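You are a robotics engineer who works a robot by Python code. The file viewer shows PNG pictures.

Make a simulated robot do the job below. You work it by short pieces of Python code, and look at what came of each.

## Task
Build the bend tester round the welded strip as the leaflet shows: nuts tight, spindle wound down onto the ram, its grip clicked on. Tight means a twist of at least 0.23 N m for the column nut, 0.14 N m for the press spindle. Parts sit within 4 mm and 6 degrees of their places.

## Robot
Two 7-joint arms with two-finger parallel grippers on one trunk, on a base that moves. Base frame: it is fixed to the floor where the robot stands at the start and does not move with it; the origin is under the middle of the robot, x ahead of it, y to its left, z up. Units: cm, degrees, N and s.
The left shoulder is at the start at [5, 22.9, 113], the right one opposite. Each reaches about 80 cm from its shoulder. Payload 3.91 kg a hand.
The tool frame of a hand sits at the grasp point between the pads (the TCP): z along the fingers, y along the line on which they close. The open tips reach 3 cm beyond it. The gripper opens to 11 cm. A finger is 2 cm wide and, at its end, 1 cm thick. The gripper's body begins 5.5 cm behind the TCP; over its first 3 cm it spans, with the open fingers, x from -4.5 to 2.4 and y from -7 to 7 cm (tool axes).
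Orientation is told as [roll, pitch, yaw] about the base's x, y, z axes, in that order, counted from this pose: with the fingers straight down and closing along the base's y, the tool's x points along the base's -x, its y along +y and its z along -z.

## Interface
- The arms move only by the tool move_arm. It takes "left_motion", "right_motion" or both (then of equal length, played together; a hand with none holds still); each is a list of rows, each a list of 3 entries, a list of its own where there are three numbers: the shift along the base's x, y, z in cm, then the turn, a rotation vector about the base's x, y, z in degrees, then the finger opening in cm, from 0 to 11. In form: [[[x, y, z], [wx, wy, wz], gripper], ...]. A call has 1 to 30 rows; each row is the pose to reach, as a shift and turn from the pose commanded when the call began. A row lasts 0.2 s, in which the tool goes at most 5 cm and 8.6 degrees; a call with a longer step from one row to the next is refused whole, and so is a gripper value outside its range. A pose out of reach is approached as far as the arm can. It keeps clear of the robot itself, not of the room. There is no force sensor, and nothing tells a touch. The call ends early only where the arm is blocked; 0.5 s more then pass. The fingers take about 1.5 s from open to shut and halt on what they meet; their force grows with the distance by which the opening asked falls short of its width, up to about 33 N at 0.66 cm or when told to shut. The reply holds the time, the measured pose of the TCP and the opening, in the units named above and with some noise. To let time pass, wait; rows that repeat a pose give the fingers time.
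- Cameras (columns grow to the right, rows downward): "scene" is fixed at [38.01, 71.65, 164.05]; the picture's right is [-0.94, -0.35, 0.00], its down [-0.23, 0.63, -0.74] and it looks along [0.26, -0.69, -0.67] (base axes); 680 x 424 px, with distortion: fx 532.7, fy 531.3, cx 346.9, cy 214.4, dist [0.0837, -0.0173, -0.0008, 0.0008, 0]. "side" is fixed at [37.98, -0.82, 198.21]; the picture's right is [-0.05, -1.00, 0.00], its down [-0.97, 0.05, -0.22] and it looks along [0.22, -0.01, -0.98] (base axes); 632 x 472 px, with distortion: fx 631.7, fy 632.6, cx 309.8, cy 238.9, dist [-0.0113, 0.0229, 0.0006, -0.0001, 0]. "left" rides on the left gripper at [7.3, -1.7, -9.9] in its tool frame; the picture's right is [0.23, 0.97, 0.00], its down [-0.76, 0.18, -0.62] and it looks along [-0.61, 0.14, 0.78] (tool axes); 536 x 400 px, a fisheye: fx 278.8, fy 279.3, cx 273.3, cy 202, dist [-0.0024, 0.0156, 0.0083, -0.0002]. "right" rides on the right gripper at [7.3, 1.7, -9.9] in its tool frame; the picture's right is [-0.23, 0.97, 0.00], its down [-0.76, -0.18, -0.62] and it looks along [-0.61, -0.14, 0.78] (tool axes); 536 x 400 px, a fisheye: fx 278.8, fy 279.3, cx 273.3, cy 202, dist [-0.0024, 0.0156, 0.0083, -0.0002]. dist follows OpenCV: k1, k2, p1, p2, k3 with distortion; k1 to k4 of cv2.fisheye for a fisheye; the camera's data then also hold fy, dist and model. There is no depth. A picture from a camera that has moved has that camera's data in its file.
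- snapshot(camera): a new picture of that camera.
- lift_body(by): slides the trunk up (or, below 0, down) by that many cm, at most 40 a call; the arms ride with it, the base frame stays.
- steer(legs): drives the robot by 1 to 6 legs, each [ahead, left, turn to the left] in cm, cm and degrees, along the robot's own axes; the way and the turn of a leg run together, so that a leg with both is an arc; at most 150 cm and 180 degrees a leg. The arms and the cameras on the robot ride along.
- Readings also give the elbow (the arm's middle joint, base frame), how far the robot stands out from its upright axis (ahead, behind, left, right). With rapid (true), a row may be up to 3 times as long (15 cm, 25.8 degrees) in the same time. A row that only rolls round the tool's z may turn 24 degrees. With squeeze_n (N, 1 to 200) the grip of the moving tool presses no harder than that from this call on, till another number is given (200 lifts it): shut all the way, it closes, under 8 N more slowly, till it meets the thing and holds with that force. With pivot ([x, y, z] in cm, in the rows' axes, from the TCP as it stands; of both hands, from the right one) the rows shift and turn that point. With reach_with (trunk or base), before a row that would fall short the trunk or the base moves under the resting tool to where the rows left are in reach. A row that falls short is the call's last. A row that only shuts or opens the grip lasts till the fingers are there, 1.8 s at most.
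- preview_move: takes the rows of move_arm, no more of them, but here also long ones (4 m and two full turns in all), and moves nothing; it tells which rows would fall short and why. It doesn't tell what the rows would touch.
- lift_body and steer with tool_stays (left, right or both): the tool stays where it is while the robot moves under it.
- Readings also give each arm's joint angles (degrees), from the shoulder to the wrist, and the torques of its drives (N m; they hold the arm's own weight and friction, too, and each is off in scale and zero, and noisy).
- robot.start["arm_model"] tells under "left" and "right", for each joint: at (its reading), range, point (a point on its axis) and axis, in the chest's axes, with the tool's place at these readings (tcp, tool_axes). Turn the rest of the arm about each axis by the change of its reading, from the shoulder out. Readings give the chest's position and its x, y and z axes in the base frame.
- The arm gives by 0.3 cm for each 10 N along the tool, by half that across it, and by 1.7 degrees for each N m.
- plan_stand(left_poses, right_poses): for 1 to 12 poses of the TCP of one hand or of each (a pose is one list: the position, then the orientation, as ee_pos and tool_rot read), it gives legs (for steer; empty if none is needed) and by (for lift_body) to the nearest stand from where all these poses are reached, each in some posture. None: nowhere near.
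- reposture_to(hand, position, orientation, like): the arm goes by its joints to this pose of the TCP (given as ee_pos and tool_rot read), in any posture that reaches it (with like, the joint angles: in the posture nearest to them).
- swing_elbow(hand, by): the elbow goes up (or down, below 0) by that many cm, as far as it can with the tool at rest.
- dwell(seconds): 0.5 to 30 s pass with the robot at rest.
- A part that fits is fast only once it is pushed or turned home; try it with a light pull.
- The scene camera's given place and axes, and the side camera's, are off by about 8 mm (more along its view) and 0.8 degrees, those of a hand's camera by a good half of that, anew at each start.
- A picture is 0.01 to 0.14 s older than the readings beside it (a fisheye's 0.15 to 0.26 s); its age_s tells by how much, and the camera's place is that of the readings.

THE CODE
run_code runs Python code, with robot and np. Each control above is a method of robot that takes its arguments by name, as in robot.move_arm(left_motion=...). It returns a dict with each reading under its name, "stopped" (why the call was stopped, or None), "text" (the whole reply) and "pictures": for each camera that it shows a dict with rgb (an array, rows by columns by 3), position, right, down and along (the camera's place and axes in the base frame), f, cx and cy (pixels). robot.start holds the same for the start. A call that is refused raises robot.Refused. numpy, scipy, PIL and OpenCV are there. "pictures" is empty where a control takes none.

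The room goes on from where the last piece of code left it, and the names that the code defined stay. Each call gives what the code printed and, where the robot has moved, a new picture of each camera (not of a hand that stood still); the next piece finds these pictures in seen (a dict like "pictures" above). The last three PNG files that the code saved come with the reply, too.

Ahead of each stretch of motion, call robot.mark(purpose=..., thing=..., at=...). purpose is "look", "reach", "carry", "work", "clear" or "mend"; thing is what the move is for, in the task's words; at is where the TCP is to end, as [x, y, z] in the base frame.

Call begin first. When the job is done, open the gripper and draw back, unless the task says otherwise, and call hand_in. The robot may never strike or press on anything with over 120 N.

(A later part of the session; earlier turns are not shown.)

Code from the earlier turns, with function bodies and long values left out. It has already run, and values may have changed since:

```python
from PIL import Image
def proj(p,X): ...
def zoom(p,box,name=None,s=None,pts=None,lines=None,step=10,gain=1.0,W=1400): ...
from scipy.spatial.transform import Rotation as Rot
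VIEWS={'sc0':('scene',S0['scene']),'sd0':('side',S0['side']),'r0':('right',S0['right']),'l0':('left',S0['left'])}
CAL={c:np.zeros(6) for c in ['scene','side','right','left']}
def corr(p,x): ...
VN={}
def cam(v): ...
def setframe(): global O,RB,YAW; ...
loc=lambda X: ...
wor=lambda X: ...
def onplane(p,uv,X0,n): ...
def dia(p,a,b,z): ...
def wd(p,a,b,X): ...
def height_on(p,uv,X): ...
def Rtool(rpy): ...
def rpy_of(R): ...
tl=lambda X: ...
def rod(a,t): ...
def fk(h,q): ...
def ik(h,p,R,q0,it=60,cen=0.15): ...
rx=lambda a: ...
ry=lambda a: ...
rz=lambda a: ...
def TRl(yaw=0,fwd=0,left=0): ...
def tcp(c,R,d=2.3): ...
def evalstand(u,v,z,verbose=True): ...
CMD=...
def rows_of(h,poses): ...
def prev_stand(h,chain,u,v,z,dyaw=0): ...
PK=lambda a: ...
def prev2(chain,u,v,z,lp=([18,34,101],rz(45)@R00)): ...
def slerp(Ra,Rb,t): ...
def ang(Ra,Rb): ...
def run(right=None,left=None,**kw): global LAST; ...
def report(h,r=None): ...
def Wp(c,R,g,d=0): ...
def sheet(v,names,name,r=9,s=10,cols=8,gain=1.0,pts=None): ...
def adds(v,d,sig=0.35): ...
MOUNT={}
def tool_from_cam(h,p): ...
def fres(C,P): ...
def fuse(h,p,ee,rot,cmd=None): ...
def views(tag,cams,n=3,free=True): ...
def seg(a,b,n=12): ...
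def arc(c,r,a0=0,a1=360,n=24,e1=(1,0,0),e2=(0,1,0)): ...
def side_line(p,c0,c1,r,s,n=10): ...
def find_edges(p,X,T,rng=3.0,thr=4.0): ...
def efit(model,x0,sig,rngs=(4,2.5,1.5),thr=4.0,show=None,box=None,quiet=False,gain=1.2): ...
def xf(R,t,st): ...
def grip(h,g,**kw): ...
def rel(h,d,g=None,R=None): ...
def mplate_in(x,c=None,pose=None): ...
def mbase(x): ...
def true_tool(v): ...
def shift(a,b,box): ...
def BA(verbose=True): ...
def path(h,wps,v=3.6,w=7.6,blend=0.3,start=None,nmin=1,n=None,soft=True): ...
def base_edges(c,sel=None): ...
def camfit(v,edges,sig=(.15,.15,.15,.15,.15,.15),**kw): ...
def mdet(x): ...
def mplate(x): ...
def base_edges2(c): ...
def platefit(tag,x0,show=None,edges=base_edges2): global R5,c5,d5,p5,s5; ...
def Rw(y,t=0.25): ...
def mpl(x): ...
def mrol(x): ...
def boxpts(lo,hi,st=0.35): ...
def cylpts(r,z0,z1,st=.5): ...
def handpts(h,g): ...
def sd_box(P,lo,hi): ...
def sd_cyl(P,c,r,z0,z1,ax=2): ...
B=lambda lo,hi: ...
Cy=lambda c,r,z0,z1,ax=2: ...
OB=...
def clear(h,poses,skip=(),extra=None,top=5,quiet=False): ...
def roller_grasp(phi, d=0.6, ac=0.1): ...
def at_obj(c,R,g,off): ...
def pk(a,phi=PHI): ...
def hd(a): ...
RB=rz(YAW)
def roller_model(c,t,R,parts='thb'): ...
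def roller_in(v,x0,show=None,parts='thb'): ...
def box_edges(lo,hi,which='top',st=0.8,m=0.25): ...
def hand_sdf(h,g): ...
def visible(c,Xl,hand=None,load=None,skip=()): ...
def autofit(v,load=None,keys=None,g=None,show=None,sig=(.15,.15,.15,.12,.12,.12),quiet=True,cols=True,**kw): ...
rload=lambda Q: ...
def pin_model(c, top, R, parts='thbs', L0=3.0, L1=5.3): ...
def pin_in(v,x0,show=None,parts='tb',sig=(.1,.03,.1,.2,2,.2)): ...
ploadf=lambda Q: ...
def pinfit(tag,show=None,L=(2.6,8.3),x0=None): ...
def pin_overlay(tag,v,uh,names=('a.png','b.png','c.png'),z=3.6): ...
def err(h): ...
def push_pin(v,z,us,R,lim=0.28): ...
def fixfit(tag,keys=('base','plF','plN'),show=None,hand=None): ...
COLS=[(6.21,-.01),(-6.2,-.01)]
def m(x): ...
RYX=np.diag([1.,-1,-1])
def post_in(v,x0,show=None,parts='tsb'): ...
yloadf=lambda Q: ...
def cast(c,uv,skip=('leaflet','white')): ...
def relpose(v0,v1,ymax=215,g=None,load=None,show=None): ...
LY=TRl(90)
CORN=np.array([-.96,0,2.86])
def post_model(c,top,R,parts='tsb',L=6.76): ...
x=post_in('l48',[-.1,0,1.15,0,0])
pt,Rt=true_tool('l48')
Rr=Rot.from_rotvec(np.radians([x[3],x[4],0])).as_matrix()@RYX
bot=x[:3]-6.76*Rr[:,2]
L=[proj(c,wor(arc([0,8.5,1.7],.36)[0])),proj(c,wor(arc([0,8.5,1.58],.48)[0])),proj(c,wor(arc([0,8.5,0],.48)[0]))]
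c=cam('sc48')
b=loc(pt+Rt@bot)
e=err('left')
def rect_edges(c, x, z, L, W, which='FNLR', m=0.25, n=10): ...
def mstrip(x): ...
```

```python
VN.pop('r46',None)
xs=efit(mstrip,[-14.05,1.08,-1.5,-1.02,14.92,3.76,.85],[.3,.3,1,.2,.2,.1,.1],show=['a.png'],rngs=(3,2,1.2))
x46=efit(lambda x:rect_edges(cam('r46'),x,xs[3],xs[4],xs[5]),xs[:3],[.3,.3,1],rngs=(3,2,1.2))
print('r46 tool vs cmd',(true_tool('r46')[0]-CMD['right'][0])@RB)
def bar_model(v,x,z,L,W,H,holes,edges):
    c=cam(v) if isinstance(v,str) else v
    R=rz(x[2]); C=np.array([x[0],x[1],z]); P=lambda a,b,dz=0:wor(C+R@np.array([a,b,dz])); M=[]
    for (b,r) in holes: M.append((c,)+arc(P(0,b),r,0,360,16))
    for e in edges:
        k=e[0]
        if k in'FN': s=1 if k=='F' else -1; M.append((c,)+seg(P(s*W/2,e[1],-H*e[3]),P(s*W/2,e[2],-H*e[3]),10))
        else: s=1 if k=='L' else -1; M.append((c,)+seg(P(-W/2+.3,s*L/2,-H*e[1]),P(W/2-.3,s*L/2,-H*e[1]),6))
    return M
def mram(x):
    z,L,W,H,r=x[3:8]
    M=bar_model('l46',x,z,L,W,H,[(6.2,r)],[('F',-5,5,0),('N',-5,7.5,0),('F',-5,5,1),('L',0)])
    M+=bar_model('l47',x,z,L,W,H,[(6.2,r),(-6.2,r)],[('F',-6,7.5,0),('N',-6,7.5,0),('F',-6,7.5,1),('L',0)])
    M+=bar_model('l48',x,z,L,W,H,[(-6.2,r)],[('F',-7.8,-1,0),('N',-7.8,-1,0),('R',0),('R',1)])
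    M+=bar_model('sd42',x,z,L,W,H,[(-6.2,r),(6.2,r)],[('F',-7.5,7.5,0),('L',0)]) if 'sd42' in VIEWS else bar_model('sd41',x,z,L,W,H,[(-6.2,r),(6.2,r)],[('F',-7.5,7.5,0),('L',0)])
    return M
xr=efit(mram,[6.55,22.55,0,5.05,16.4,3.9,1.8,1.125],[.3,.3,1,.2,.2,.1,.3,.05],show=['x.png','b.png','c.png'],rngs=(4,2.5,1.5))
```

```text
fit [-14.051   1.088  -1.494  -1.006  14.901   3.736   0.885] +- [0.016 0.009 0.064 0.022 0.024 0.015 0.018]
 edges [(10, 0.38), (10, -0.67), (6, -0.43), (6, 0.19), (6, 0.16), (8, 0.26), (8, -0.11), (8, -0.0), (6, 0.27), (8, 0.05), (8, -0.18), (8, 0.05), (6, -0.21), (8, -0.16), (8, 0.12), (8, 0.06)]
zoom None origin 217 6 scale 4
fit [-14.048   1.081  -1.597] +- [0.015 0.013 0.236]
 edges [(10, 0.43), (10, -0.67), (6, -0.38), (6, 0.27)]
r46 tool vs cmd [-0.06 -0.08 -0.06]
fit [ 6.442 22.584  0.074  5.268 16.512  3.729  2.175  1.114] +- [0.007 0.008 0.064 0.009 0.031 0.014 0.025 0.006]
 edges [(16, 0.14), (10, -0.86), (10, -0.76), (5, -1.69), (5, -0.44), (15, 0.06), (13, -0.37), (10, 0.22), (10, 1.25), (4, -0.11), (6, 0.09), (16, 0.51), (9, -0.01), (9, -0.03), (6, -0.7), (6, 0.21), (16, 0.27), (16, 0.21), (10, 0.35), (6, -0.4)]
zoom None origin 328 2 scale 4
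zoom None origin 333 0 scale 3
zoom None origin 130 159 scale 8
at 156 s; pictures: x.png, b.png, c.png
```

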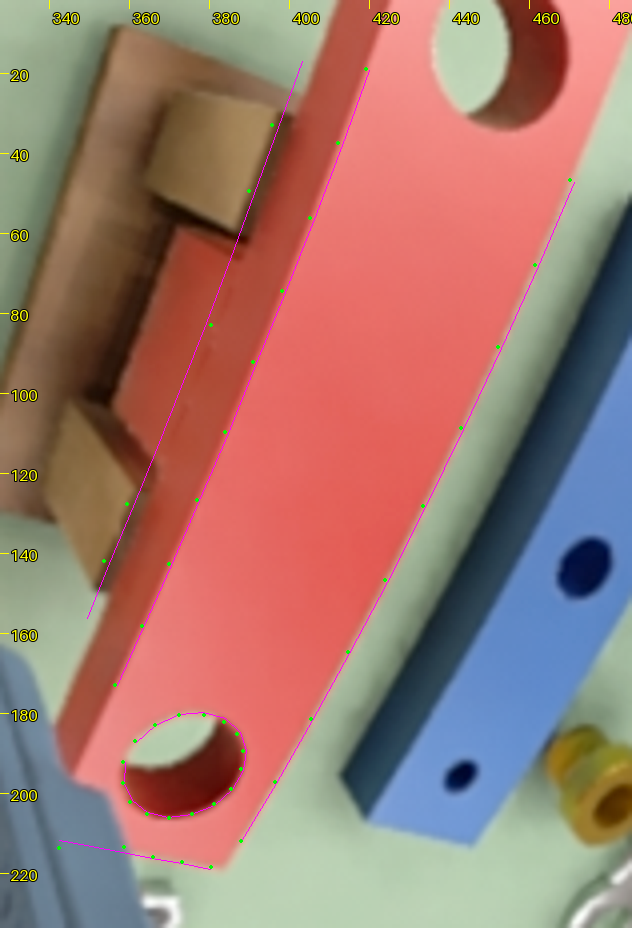

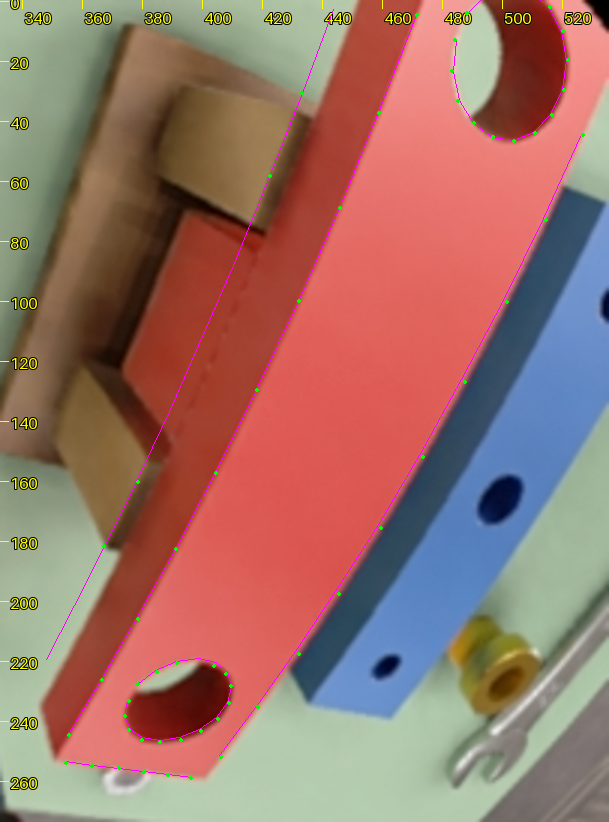

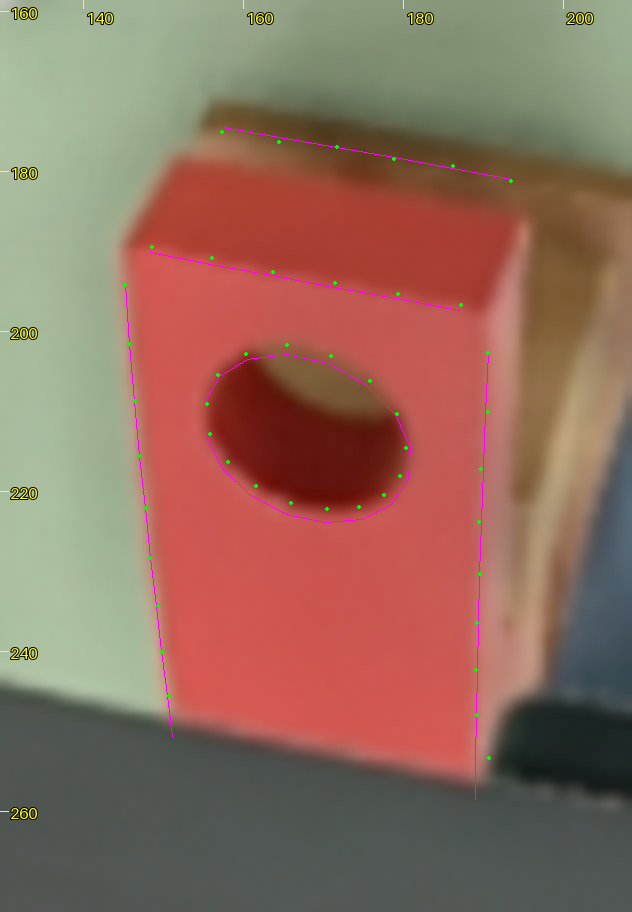

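```python
RS=rz(-1.5)@TRl(-90,0,25)
gS=at_obj([-14.0,0.72,-1.71],RS,5.2,CORN)
pr=path('right',[at_obj([-14.0,0.2,0.6],RS,5.4,CORN),gS],v=1.6,blend=.5)
clear('right',pr,skip=('strip',))
st=Wp([-.04,8.49,8.05],LY,2.2)
pl=path('left',[Wp([-.04,8.6,12.6],LY,2.2),Wp([5.5,20,12.6],LY,6),Wp([6.36,22.62,10.8],LY,6.5)],start=st,blend=.45,v=3.0)
clear('left',pl)
print(len(pr),len(pl)); print(robot.preview_move(right_motion=rows_of('right',pr))['text'])
robot.mark(purpose='clear',thing='yellow post (left)',at=list(wor([0,8.5,12.5])))
run(left=[Wp([-.04,8.49,7.75],LY,0),Wp([-.04,8.49,8.02],LY,0),Wp([-.04,8.49,8.02],LY,2.2)])
pl=path('left',[Wp([-.04,8.6,12.6],LY,2.2),Wp([5.5,20,12.6],LY,6),Wp([6.36,22.62,10.8],LY,6.5)],blend=.45,v=3.0)
pr=path('right',[at_obj([-14.0,0.2,0.6],RS,5.4,CORN),gS],v=1.6,blend=.5,n=len(pl))
robot.mark(purpose='reach',thing='welded strip',at=list(gS[0]))
run(right=pr,left=pl)
views('50',['right','left','side','scene'])
for k in('l50','r50'): Image.fromarray(VIEWS[k][1]['rgb']).resize((1072,800),Image.BICUBIC).save(k+'.png')
pt,Rt=true_tool('r50'); print('corner',loc(pt+Rt@CORN))
```

```text
clearance ['finger-table 0.07 @8', 'body-colN 1.37 @8', 'finger-base 1.80 @8', 'finger-colN 2.72 @2', 'body-pinR 3.12 @8']
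clearance ['finger-postL 0.21 @0', 'finger-plN 1.31 @0', 'finger-plF 1.34 @0', 'finger-rolLn 1.36 @0', 'finger-rolLf 1.37 @0']
9 11
every row is in reach
left loc [-0.01  8.45  7.96] err [ 0.03 -0.04 -0.06] rot err [ 0.3  -0.3  -0.25] grip 2.24 q [84.2, 28.4, -89.5, 97.9, -95.7, 88.7, -20.7] tau [12.43, -0.13, 6.13, 1.02, 0.15, -0.05, 0.01] t 156.9
right loc [-14.08   0.32   1.25] err [-0.07 -0.06 -0.04] rot err [ 0.1  -0.   -0.14] grip 5.2 q [95.8, 23.9, -121.6, 122.7, -110.2, 38.3, 17.4] tau [10.86, 0.23, 3.39, 0.49, -0.12, -0.26, -0.06] t 159.6
left loc [ 6.47 22.55 10.78] err [ 0.11 -0.07 -0.02] rot err [ 0.   -0.4   0.06] grip 6.45 q [86.2, 42.5, -86.2, 87.2, -93.0, 90.8, -45.5] tau [12.5, -0.76, 6.04, 0.65, 0.11, -0.12, 0.02] t 159.6
corner [-14.06   0.68  -1.73]
at 160 s; pictures: scene, right, left, side, l50.png, r50.png
```

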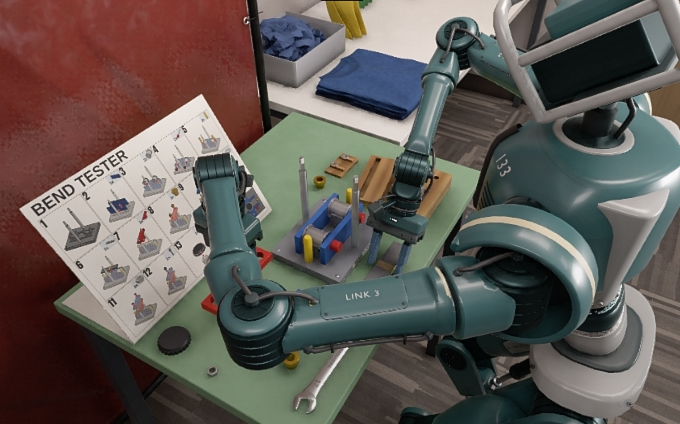

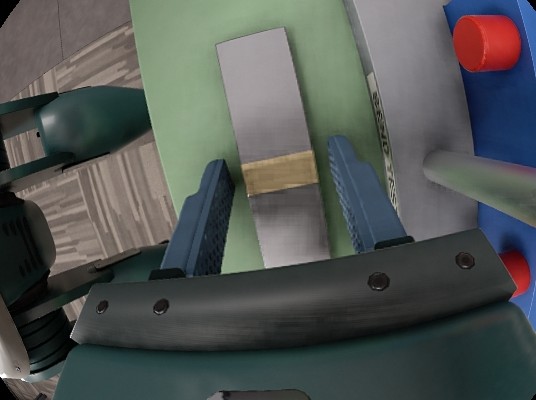

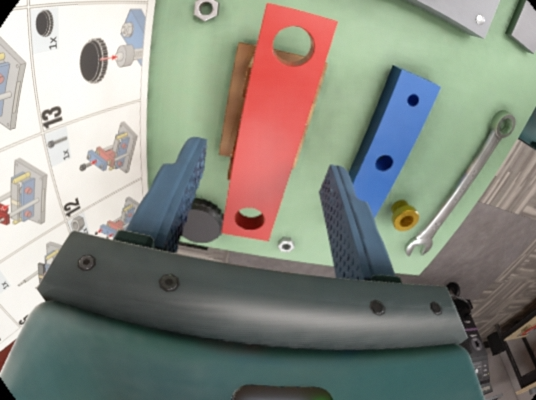

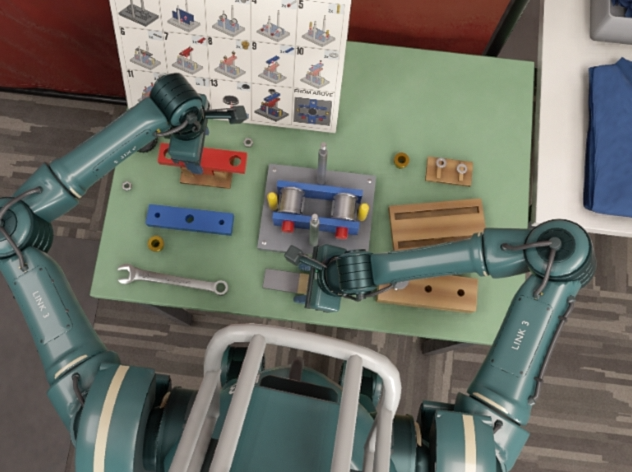

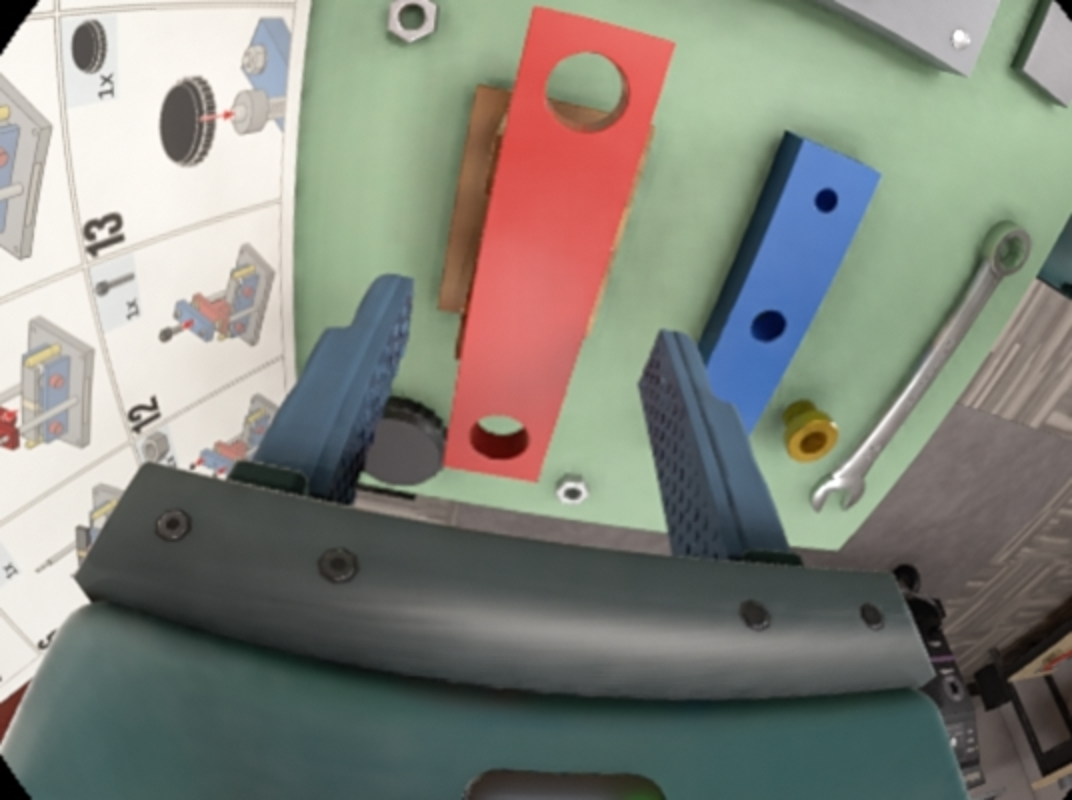

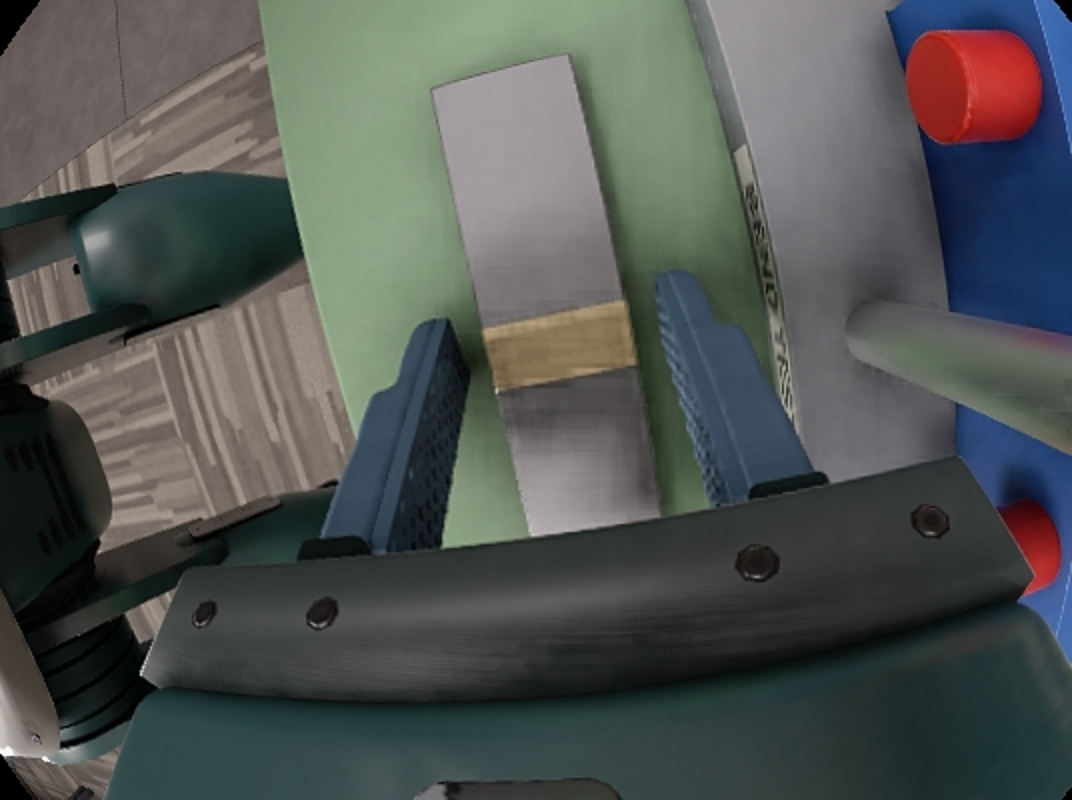

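```python
def strip_edges(c,C,R,L=14.9,W=3.75,band=.85,lo=-4.5):
    P=lambda a,b:C+R@np.array([a,b,0])
    return [(c,)+seg(P(W/2,lo),P(W/2,7.2),12),(c,)+seg(P(-W/2,lo),P(-W/2,7.2),12),(c,)+seg(P(-1.6,L/2),P(1.6,L/2),8),(c,)+seg(P(-1.6,band),P(1.6,band),8),(c,)+seg(P(-1.6,-band),P(1.6,-band),8)]
c=cam('r50')
x=efit(lambda x:strip_edges(c,wor(x[:3]),RB@rz(x[3]),W=x[4],band=x[5]),[-14.05,1.085,-1.0,-1.5,3.75,.85],[.3,.3,.3,1,.03,.1],show=['a.png'],rngs=(4,2,1.2))
pt,Rt=true_tool('r50'); print('corner',loc(pt+Rt@CORN),'other',loc(pt+Rt@(CORN*[-1,1,1])))
zoom(c,(190,120,380,230),'b.png',s=7,lines=[proj(c,pt+np.array([[.96,s*2.6,1],[.96,s*2.6,2.86],[-.96,s*2.6,2.86],[-.96,s*2.6,1]])@Rt.T) for s in(-1,1)])
```

```text
fit [-14.082   1.105  -1.037  -1.636   3.679   0.841] +- [0.008 0.005 0.021 0.111 0.014 0.007]
 edges [(12, 0.03), (12, -0.03), (8, 0.02), (8, -0.03), (8, 0.0)]
zoom None origin 201 13 scale 3
corner [-14.06   0.68  -1.73] other [-14.01   2.41  -0.92]
zoom b.png origin 190 120 scale 7
at 160 s; pictures: a.png, b.png
```

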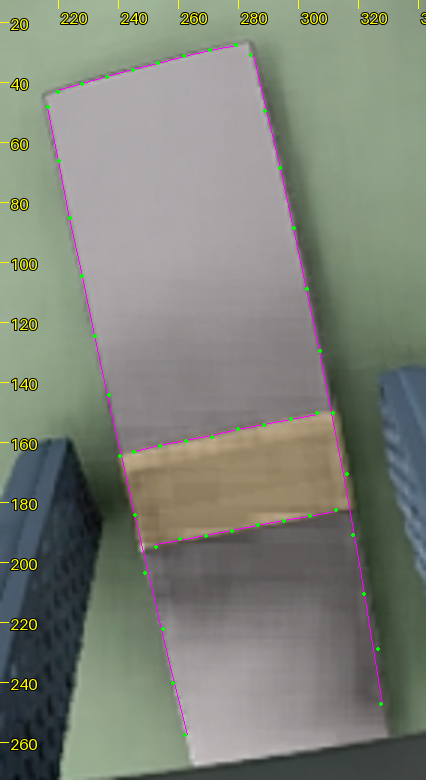

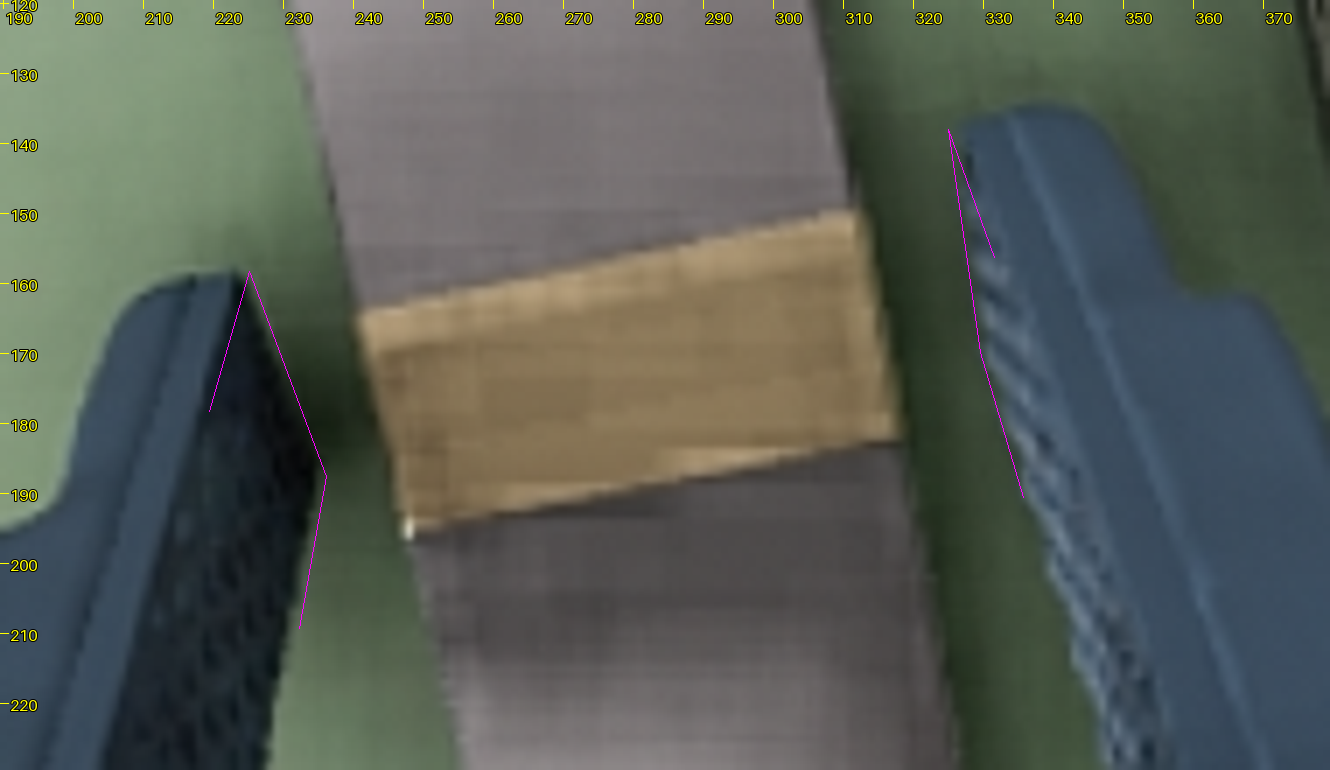

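```python
grip('right',0)
views('51',['right'])
def strip_in(v,x0,show=None,sig=(.15,.05,.1,2,.5,1),lo=-3.2):
    h=VIEWS[v][0]; c=dict(corr(MOUNT[h],CAL[h]),rgb=VIEWS[v][1]['rgb'])
    def m(x):
        R=Rot.from_rotvec(np.radians(x[3:6])).as_matrix()@RST; C=x[:3]; P=lambda a,b:C+R@np.array([a,b,0]); W=3.68;L=14.9;band=.84
        return [(c,)+seg(P(s*W/2,2.2),P(s*W/2,7.2),10) for s in(-1,1)]+[(c,)+seg(P(-1.6,L/2),P(1.6,L/2),8),(c,)+seg(P(-1.5,band),P(1.5,band),8),(c,)+seg(P(-1.5,-band),P(1.5,-band),8)]
    return efit(m,x0,sig,show=show,rngs=(5,2.5,1.2))
pt,Rt=true_tool('r50'); RST=Rt.T@RB@rz(-1.6); c0=(wor([-14.08,1.105,-1.037])-pt)@Rt; print(c0)
x51=strip_in('r51',np.r_[c0,0,0,0],sig=(.15,.1,.1,.3,1,1))
OB.pop('strip',None)
offS=x51[:3].copy(); RSp=TRl(-90,0,25)
load=boxpts([-1.85,-7.45,-.85],[1.85,7.45,0])@RST.T+offS
cur=loc(CMD['right'][0]+CMD['right'][1]@offS); print(cur)
pr=path('right',[at_obj(cur+[0,-.5,7],RS,0,offS),at_obj([-12.5,-11,12.3],RSp,0,offS),at_obj([0,-11,12.3],RSp,0,offS),at_obj([.05,-1,9.6],RSp,0,offS),at_obj([.06,.06,8.3],RSp,0,offS)],blend=.45,v=2.8)
clear('right',pr,extra=load,top=9,skip=('table',)); print(len(pr)); print(robot.preview_move(right_motion=rows_of('right',pr))['text'])
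```

```text
right loc [-14.18   0.26   1.29] err [-0.17 -0.13 -0.  ] rot err [ 0.1  -0.   -0.14] grip 3.78 q [95.7, 23.9, -121.6, 122.8, -110.5, 38.4, 17.6] tau [10.85, -0.22, 3.34, 0.07, -0.38, -0.24, -0.09] t 160.4
[-0.28 -0.03  2.41]
fit [-0.251 -0.006  2.423 -0.073 -0.128 -0.179] +- [0.026 0.013 0.04  0.292 0.503 0.212]
 edges [(10, -0.18), (10, 0.11), (8, 0.11), (8, -0.02), (8, -0.05)]
[-13.99   1.18  -1.01]
clearance ['load-postL 0.66 @19', 'body-studF 0.67 @19', 'load-postR 0.71 @19', 'body-studN 0.73 @19', 'load-spin 0.80 @6', 'body-colF 1.36 @19', 'body-colN 1.38 @0', 'load-rolLf 1.60 @19', 'load-rolRf 1.61 @19']
20
every row is in reach
at 160 s; pictures: scene, right, side
```

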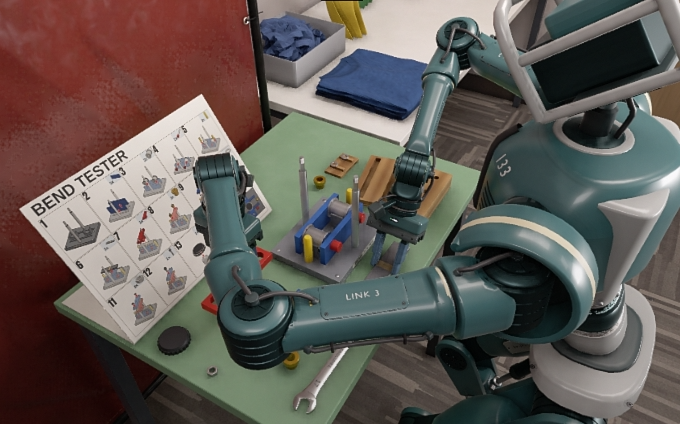

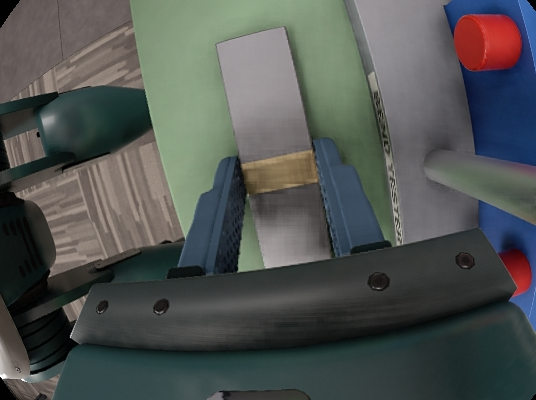

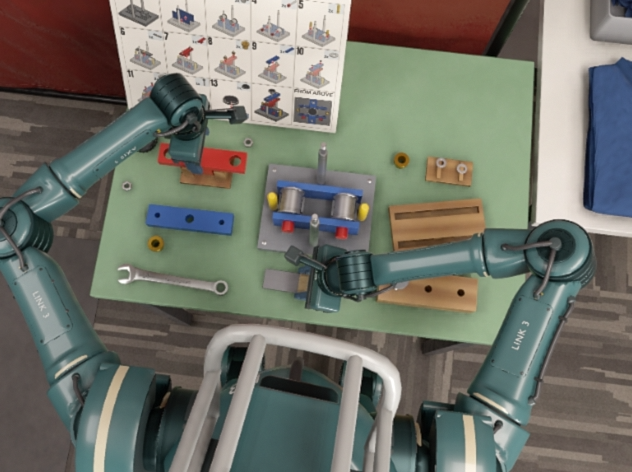

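```python
pr=path('right',[at_obj(cur+[0,0,8.5],RS,0,offS),at_obj([-12.5,-10.5,13.5],RSp,0,offS),at_obj([0,-10.5,13.2],RSp,0,offS),at_obj([.05,-1.2,10.2],RSp,0,offS),at_obj([.06,.0,8.7],RSp,0,offS)],blend=.45,v=2.8)
clear('right',pr,extra=load,top=9,skip=('table',))
robot.mark(purpose='carry',thing='welded strip',at=list(at_obj([0,0,6.35],RSp,0,offS)[0]))
run(right=pr)
views('52',['right','scene','side'])
x52=strip_in('r52',x51,show=['a.png'],sig=(.1,.05,.1,.5,3,1))
Image.fromarray(VIEWS['r52'][1]['rgb']).resize((1072,800),Image.BICUBIC).save('b.png')
```

```text
clearance ['body-studF 0.72 @20', 'body-studN 0.78 @20', 'load-postL 1.06 @20', 'load-postR 1.08 @20', 'body-colN 1.37 @2', 'body-colF 1.75 @20', 'load-spin 1.78 @6', 'load-rolLf 2.00 @20', 'load-rolLn 2.01 @20']
right loc [-0.03 -0.91 10.93] err [-0.09 -0.11 -0.08] rot err [ 0.    0.09 -0.1 ] grip 3.78 q [102.1, 26.1, -111.0, 98.1, -69.6, 50.3, -26.6] tau [15.12, -0.41, 6.34, -1.11, 0.5, -0.58, -0.11] t 165.1
fit [-0.221 -0.046  2.369 -0.209 -0.718  0.03 ] +- [0.033 0.016 0.05  0.45  0.625 0.262]
 edges [(10, -0.06), (9, 0.01), (8, 0.05), (8, -0.09), (8, 0.03)]
zoom None origin 201 12 scale 4
at 165 s; pictures: scene, right, side, a.png, b.png
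```

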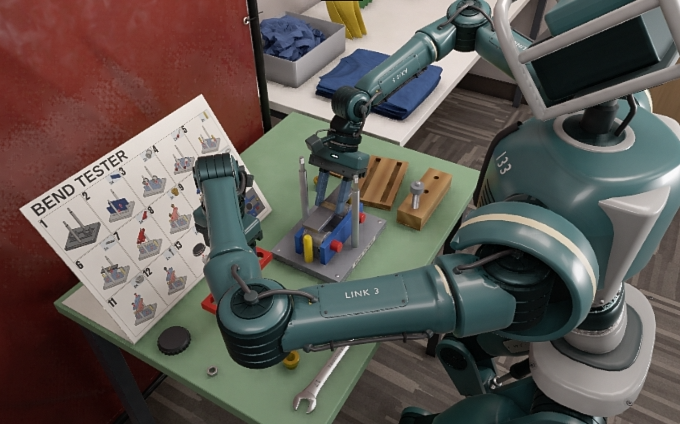

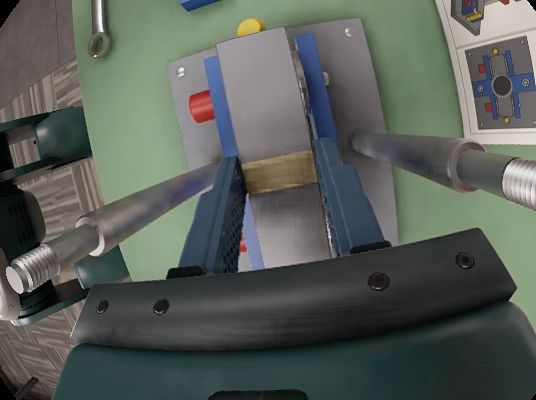

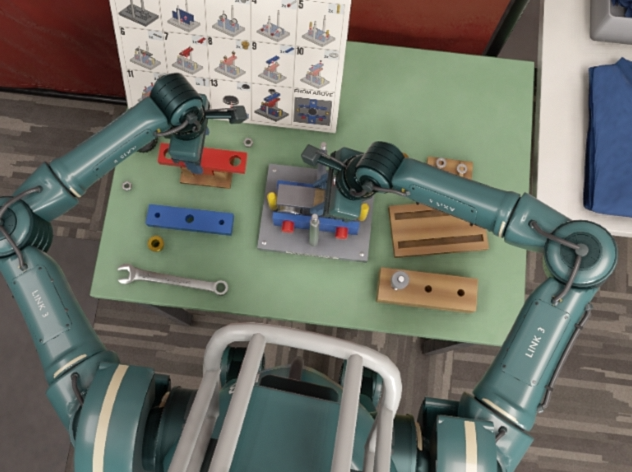

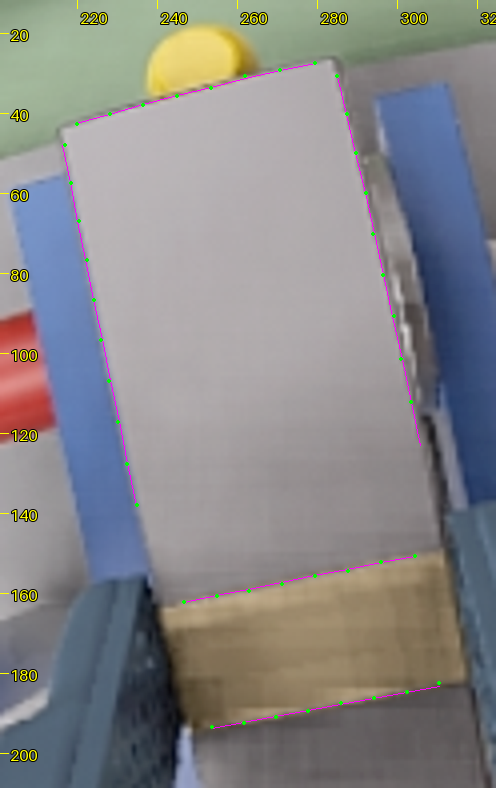

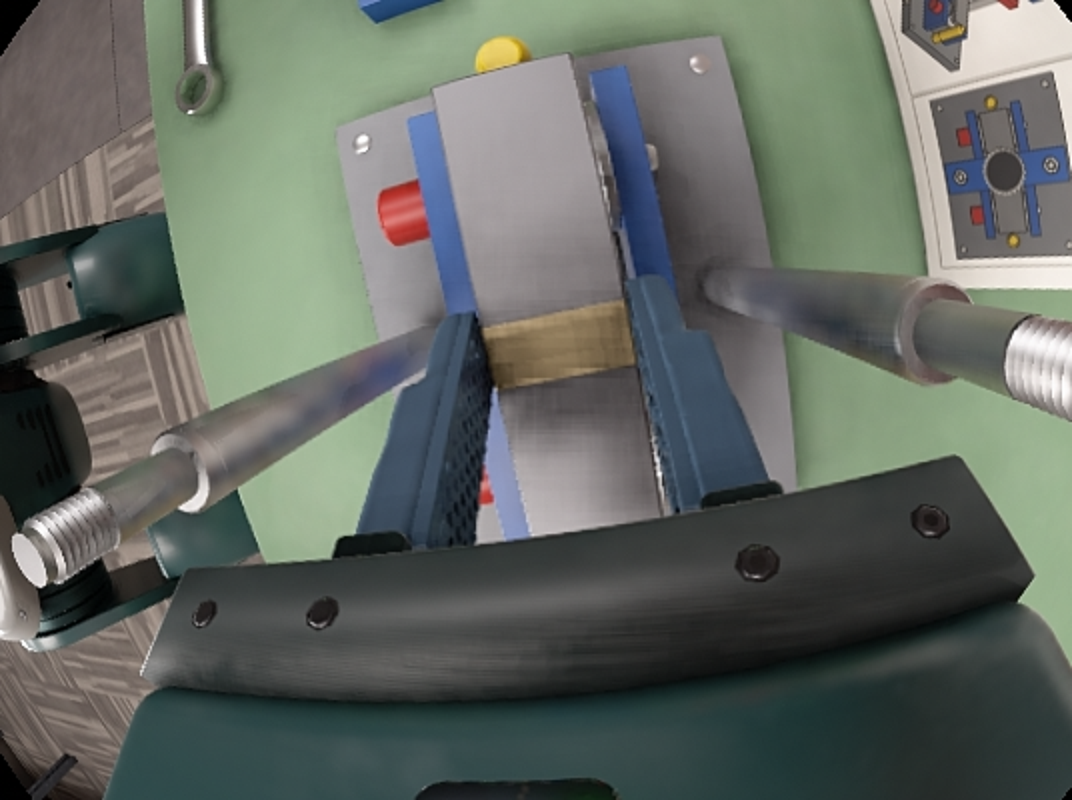

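```python
sload=lambda Q:sd_box((Q-offS)@RST,[-1.9,-7.5,-.9],[1.9,7.5,.05])
autofit('r52',sload,keys=['base'],show=['a.png'])
pt,Rt=true_tool('r52'); Rl=RB.T@Rt@RST
print('strip centre',loc(pt+Rt@x51[:3]),loc(pt+Rt@x52[:3]),'rot',np.degrees(Rot.from_matrix(Rl).as_rotvec()))
c=cam('r52'); L=[]
for u in COLS:
    for z,r in((15.4,.8),(17.4,.5),(18.85,.4)): L.append(proj(c,wor(arc([u[0],u[1],z],r,0,360,40)[0])))
zoom(c,(0,195,130,305),'b.png',s=9,lines=L); zoom(c,(430,125,536,220),'c.png',s=10,lines=L)
```

```text
zoom None origin 84 3 scale 2
r52 tool loc [ 0.08 -0.93 10.89] vs cmd [ 0.01 -0.13 -0.12] rot [ 0.06  0.02 -0.18]
strip centre [ 0.07 -0.13  8.58] [ 0.03 -0.12  8.65] rot [-0.03 -0.02 -0.09]
zoom b.png origin 0 195 scale 9
zoom c.png origin 430 125 scale 10
at 165 s; pictures: a.png, b.png, c.png
```

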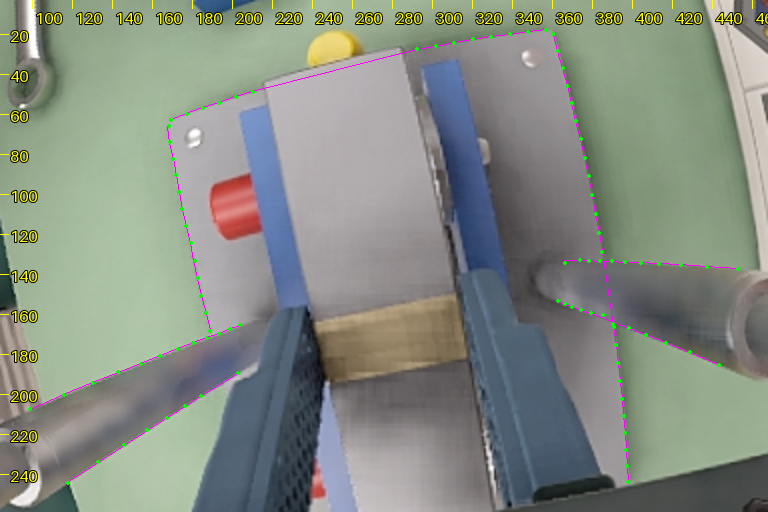

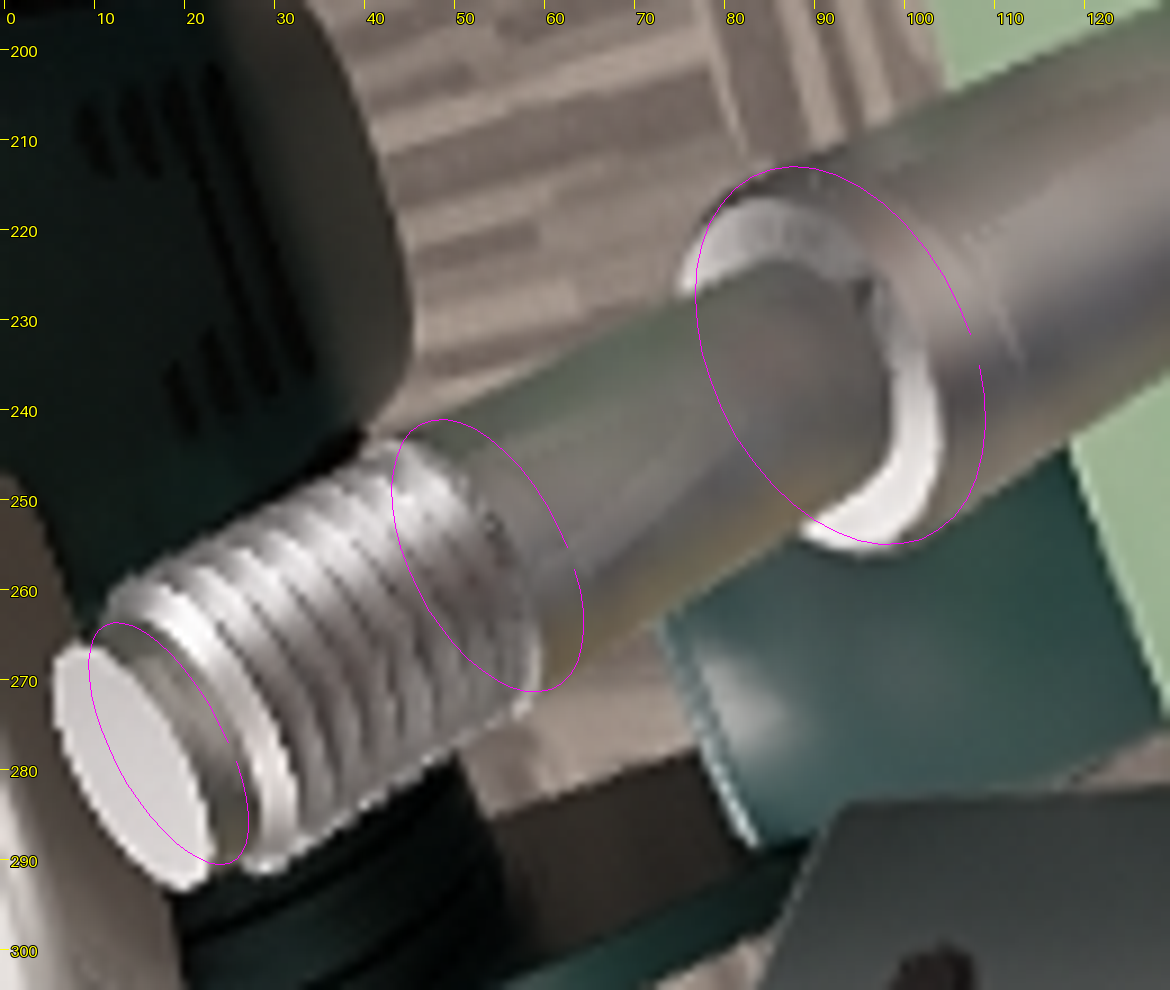

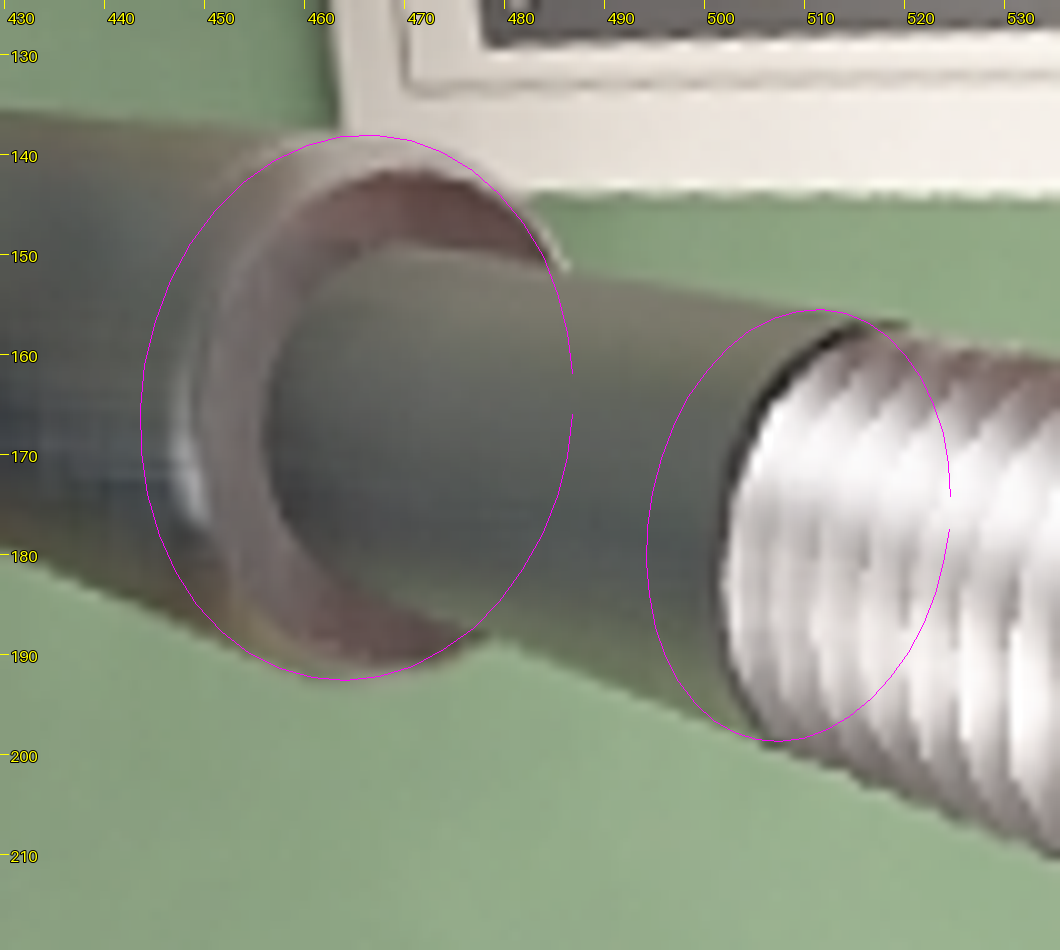

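```python
pr=path('right',[at_obj([.03,.12,7.7],RSp,0,offS),at_obj([.03,.12,6.33],RSp,0,offS)],v=.7)
clear('right',pr,extra=load,top=9,skip=('table',))
run(right=pr)
views('53',['right','scene','side'],free=False)
x53=strip_in('r53',x52,sig=(.1,.05,.1,.5,3,1))
autofit('r53',sload,keys=['base'])
pt,Rt=true_tool('r53'); print('strip centre',loc(pt+Rt@x53[:3]))
Image.fromarray(VIEWS['r53'][1]['rgb']).resize((1072,800),Image.BICUBIC).save('b.png')
zoom(cam('sc53'),(285,175,385,285),'a.png',s=9)
```

```text
clearance ['load-rolL -0.02 @7', 'load-rolR -0.01 @7', 'load-postL 0.09 @4', 'load-rolRf 0.24 @5', 'load-rolLf 0.26 @6', 'load-rolLn 0.30 @5', 'load-rolRn 0.32 @5', 'load-postR 0.32 @2', 'body-colF 0.33 @3']
right loc [ 0.03 -0.68  8.63] err [-0.01 -0.01 -0.01] rot err [-0.2   0.   -0.14] grip 3.78 q [100.9, 25.0, -113.5, 97.4, -70.4, 47.3, -26.9] tau [15.03, -0.41, 6.02, -0.81, 0.51, -0.52, -0.02] t 167.0
fit [-0.201 -0.037  2.333 -0.03  -0.76  -0.029] +- [0.033 0.019 0.051 0.479 0.629 0.283]
 edges [(10, 0.3), (8, -0.27), (8, -0.08), (8, -0.11), (8, 0.13)]
r53 tool loc [ 0.01 -0.82  8.55] vs cmd [-0.03 -0.15 -0.08] rot [ 0.04 -0.01 -0.17]
strip centre [-0.03 -0.02  6.35]
zoom a.png origin 285 175 scale 9
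at 167 s; pictures: scene, right, side, b.png, a.png
```

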